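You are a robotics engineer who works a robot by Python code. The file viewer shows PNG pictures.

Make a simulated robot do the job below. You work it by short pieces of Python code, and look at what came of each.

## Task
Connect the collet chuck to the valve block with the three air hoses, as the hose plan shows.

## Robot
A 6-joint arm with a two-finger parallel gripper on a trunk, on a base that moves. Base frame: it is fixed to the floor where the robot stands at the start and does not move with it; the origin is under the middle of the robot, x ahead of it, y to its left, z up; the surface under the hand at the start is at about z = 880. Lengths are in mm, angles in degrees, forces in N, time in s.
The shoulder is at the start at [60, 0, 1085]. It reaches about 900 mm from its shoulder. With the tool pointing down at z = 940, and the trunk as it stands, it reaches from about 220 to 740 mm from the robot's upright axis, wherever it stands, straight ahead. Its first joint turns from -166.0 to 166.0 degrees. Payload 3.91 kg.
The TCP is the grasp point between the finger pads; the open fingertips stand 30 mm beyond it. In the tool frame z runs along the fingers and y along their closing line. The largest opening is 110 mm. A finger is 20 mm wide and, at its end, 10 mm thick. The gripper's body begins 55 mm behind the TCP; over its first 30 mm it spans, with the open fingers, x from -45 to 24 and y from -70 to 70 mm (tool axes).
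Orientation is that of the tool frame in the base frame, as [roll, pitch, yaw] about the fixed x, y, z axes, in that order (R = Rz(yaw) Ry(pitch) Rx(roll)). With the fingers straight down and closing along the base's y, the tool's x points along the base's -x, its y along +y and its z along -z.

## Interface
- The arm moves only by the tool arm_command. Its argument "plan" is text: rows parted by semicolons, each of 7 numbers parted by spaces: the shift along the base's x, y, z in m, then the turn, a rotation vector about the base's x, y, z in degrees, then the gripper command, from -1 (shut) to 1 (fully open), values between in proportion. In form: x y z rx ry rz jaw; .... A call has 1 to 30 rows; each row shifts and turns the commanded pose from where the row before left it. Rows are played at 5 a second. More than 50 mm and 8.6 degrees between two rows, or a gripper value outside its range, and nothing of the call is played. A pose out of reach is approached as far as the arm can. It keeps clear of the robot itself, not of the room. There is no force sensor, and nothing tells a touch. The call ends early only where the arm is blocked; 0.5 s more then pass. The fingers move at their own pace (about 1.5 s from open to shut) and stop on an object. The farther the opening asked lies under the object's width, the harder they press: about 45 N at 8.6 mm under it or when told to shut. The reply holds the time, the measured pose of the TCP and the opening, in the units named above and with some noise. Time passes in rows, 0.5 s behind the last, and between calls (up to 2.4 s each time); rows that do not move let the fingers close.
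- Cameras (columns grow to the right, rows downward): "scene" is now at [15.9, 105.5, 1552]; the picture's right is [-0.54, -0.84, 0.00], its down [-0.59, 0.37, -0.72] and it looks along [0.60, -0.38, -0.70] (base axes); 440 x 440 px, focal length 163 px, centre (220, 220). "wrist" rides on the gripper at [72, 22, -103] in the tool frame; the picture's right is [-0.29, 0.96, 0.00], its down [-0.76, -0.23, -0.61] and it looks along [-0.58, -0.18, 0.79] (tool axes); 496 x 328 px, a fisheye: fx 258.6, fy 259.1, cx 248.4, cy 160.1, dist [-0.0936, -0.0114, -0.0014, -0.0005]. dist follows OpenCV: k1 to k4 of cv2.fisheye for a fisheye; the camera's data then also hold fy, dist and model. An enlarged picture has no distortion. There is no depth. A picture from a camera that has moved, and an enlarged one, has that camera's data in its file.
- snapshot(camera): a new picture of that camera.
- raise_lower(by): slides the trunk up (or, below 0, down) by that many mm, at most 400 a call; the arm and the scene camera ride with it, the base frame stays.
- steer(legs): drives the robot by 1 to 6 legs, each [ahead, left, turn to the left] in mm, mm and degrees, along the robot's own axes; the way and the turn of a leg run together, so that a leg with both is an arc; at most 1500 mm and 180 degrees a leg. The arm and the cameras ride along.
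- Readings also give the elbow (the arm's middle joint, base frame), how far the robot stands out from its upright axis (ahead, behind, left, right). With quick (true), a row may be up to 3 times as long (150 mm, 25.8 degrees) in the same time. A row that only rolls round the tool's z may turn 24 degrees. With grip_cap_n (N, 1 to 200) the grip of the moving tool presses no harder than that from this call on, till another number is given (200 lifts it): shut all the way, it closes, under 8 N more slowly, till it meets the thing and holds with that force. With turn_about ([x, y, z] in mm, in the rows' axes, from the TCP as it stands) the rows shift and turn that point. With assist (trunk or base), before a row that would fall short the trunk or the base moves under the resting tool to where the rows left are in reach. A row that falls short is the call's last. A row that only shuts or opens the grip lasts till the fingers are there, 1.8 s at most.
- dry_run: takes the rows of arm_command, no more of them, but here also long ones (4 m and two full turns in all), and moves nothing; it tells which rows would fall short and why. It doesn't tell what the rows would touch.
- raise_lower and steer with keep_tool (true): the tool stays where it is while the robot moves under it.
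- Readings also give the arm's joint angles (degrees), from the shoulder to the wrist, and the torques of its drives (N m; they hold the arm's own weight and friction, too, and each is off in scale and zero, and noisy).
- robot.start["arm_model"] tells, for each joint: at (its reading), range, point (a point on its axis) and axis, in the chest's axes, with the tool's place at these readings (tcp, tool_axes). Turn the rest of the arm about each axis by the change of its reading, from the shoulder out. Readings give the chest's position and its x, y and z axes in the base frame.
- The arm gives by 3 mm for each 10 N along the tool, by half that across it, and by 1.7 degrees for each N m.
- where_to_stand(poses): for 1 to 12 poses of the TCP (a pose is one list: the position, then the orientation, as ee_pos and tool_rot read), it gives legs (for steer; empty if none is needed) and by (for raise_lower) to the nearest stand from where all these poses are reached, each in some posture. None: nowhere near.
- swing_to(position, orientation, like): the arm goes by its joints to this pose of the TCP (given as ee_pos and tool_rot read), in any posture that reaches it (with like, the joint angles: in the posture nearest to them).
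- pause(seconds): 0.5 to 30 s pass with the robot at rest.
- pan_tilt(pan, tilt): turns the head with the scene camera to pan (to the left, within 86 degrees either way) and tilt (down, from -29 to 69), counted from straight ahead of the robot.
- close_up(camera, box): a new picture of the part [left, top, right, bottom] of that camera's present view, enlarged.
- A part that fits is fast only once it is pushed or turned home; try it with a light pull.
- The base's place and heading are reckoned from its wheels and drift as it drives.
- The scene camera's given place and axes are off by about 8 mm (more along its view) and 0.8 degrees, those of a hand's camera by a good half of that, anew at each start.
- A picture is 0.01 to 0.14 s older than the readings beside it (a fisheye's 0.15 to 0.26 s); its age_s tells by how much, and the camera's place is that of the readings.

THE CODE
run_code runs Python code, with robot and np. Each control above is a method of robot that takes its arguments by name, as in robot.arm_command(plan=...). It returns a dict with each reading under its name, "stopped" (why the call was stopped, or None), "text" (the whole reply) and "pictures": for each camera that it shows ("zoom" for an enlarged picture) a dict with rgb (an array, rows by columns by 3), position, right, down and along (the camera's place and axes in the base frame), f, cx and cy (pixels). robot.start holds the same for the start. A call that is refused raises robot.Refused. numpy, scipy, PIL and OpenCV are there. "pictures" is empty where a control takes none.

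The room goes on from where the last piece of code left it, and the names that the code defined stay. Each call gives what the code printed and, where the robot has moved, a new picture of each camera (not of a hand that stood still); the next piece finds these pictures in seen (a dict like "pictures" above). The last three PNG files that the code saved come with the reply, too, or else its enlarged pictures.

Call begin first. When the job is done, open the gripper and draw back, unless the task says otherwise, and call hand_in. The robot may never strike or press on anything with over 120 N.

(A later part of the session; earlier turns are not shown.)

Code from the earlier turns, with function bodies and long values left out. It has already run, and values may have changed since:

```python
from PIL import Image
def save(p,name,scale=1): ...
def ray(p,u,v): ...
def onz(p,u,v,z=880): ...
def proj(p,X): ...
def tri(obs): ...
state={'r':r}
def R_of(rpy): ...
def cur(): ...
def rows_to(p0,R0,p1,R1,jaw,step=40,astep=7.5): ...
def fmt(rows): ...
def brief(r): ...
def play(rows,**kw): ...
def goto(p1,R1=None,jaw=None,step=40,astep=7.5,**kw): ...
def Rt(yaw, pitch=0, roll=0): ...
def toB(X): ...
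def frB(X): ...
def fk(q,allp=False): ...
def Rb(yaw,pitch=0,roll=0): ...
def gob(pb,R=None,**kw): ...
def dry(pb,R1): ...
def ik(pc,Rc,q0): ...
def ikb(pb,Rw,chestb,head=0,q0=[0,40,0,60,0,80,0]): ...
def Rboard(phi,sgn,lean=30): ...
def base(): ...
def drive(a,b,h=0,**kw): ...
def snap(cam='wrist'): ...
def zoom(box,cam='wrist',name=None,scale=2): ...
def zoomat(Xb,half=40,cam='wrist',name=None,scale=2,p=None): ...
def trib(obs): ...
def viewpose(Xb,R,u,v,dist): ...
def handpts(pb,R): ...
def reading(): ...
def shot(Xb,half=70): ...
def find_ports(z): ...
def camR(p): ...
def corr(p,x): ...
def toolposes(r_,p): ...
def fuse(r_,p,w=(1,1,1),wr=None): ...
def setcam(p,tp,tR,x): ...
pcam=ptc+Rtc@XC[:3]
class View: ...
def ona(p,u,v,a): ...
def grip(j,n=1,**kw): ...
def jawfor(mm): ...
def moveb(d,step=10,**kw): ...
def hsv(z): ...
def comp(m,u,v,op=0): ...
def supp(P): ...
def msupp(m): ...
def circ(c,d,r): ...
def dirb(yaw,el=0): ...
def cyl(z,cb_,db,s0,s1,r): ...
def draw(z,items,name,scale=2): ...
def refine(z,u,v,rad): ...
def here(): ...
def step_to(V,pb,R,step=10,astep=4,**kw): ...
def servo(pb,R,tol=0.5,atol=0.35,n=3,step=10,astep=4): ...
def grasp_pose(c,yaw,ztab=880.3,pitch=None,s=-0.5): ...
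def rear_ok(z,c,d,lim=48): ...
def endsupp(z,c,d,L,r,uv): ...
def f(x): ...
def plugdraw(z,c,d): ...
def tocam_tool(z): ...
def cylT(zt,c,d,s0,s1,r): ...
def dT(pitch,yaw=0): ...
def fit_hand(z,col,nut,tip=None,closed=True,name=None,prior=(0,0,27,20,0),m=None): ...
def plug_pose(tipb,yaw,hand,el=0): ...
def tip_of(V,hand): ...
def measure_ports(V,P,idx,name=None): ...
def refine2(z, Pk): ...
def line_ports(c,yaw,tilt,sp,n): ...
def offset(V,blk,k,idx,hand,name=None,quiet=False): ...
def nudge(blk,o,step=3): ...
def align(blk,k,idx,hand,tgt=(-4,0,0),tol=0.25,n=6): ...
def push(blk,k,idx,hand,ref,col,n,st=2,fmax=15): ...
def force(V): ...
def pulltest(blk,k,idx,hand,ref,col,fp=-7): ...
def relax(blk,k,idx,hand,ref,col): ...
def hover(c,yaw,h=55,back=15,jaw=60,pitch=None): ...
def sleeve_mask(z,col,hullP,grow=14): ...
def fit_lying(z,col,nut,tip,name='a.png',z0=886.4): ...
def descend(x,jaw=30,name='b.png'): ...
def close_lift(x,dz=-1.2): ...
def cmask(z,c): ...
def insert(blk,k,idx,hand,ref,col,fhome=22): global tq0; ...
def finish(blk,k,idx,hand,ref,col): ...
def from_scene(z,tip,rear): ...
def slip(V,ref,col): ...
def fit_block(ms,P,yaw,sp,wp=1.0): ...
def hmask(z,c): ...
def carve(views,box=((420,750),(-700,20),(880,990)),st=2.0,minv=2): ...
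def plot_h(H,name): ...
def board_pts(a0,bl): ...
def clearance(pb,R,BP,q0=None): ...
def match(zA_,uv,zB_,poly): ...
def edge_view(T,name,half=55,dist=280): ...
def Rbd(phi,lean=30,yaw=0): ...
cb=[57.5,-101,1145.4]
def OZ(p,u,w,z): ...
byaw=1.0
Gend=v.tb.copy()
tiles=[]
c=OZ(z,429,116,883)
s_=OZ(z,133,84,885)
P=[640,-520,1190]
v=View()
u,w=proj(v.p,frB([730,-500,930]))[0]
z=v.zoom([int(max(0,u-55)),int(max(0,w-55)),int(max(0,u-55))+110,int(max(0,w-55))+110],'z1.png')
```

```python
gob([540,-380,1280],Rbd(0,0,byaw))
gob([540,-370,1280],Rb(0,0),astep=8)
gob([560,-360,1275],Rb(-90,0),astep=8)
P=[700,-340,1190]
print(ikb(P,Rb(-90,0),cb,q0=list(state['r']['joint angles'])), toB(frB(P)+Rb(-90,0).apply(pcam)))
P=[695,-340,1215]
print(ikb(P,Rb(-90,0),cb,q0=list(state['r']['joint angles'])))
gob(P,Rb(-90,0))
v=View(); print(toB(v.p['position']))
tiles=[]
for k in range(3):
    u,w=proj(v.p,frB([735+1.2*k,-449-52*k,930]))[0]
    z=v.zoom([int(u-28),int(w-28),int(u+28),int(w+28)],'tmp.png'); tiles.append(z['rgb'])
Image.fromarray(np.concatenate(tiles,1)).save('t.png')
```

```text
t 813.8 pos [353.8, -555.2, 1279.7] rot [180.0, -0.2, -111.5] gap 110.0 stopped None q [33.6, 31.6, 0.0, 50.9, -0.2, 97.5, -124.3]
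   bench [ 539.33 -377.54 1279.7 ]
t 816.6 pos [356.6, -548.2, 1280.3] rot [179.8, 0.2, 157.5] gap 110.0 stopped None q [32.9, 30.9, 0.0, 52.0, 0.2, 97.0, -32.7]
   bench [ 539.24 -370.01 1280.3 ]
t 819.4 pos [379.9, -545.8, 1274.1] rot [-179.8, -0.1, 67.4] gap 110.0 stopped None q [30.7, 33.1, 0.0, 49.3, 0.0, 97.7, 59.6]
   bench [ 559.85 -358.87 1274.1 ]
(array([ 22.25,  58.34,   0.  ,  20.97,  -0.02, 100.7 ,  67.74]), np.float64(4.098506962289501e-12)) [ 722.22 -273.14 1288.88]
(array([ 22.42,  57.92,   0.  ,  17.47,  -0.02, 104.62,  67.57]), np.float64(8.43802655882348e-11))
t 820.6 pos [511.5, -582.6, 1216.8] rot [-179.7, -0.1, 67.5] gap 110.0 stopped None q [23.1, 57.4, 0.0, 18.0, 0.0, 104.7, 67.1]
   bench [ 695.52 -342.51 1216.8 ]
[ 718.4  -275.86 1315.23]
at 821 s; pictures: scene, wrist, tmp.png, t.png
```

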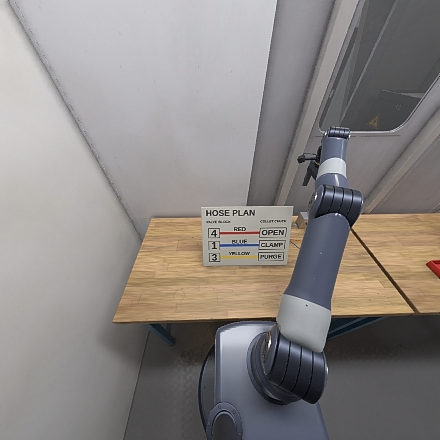

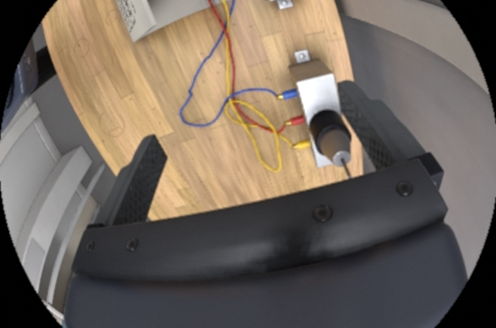

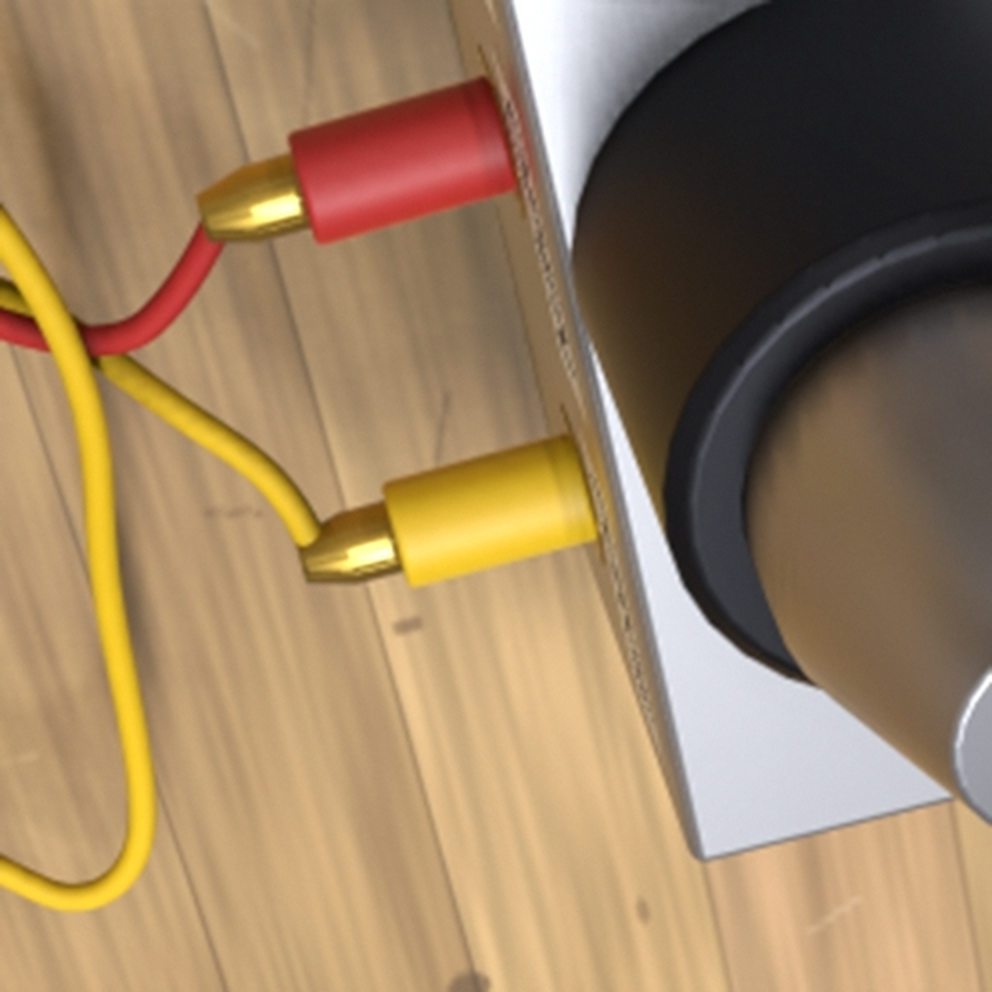

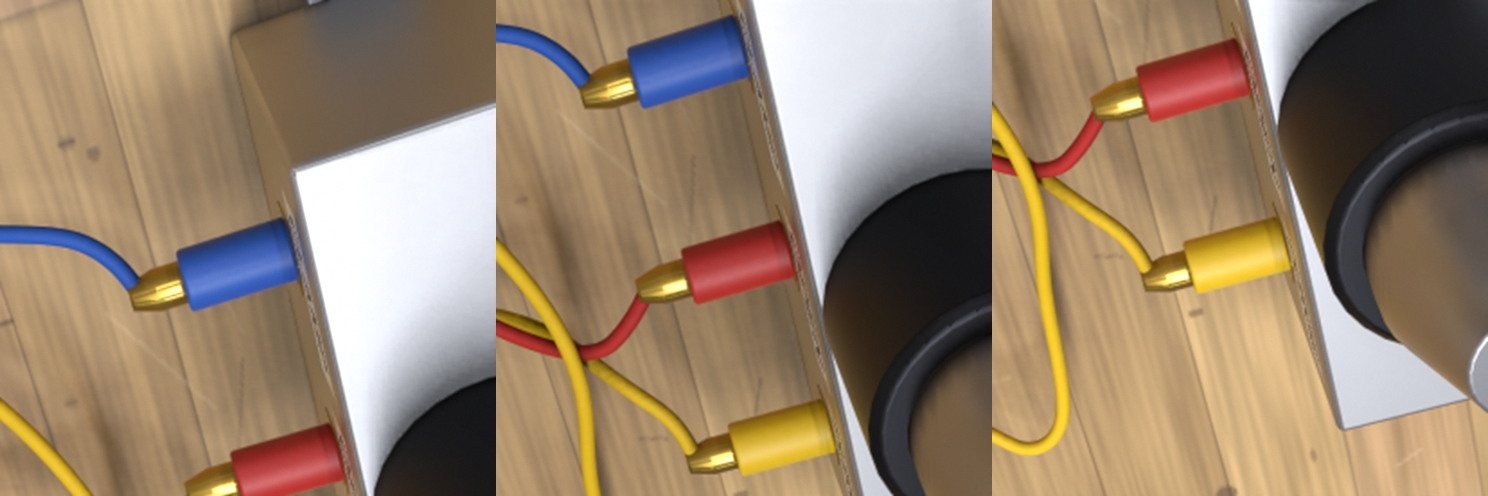

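```python
gob([600,-340,1280],Rb(-90,0))
gob([420,-330,1280],Rb(-90,0))
drive(-100,-101,0)
gob([250,-380,1280],Rb(-90,0))
r=robot.pause(seconds=3); state['r']=r
print(r['finger_gap'])
z=zoom([180,170,360,290],'scene','s.png')
```

```text
t 822.2 pos [424.2, -542.1, 1280.0] rot [179.8, 0.1, 67.6] gap 110.0 stopped None q [26.8, 37.3, 0.0, 42.2, 0.1, 100.2, 63.4]
   bench [ 599.36 -338.5  1280.  ]
t 824.2 pos [262.6, -464.9, 1280.6] rot [179.8, 0.1, 67.6] gap 110.0 stopped None q [37.7, 11.2, 0.0, 77.7, 0.1, 91.0, 52.5]
   bench [ 420.52 -329.02 1280.6 ]
t 825.9 pos [117.3, -408.1, 1279.5] rot [179.7, 0.0, 67.1] gap 110.0 stopped None q [37.7, 11.2, 0.0, 77.7, 0.1, 91.0, 52.5]
   base [ -97.39 -100.41   -0.4 ] tcp [ 264.54 -332.15 1279.5 ]
t 826.7 pos [84.3, -446.7, 1279.6] rot [-179.7, -0.2, 67.6] gap 110.0 stopped None q [44.4, 14.7, 0.0, 73.7, 0.0, 91.9, 45.2]
   bench [ 248.83 -380.44 1279.6 ]
110.0
at 830 s; pictures: scene, wrist, s.png
```

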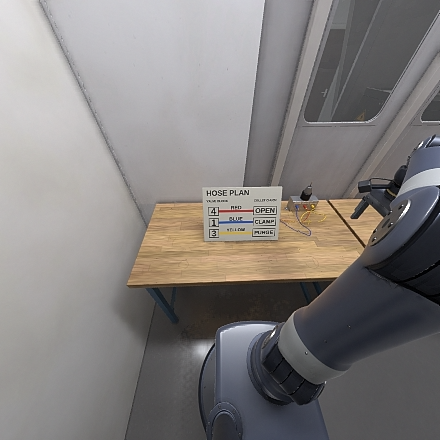

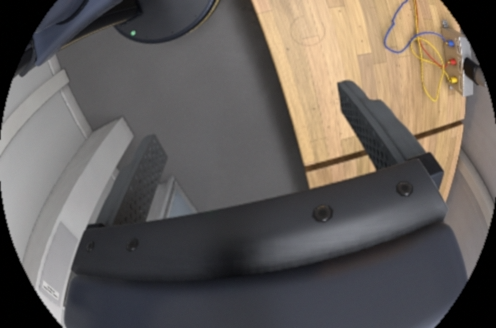

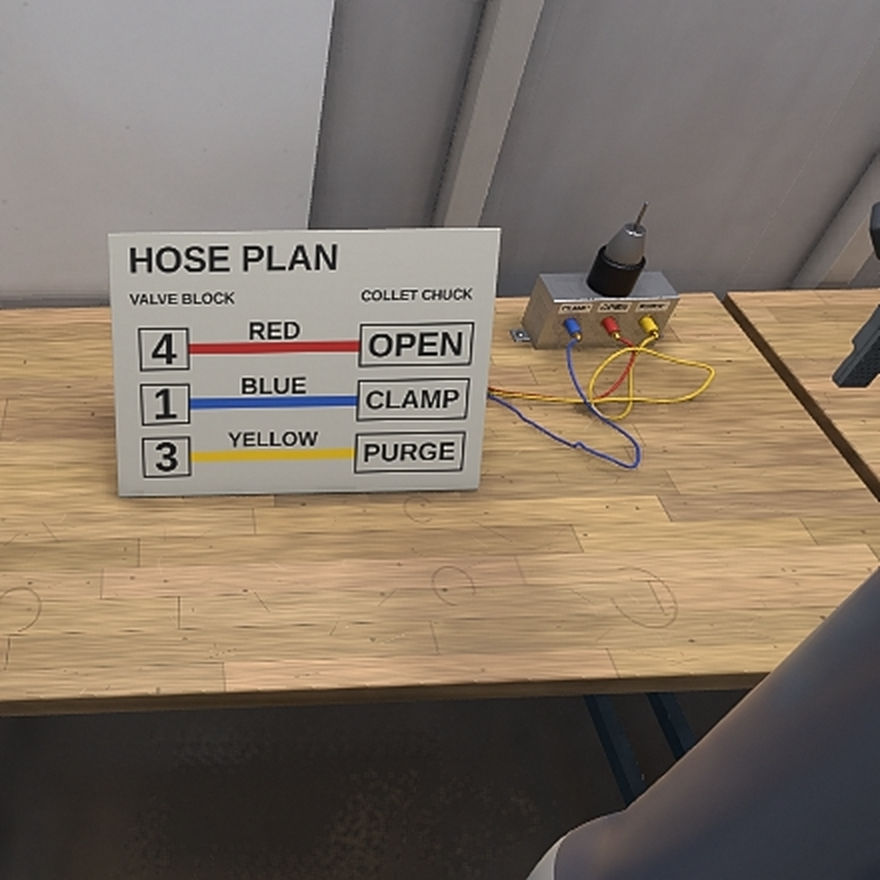

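Request:
hand_in()

```text
Handed in.
```

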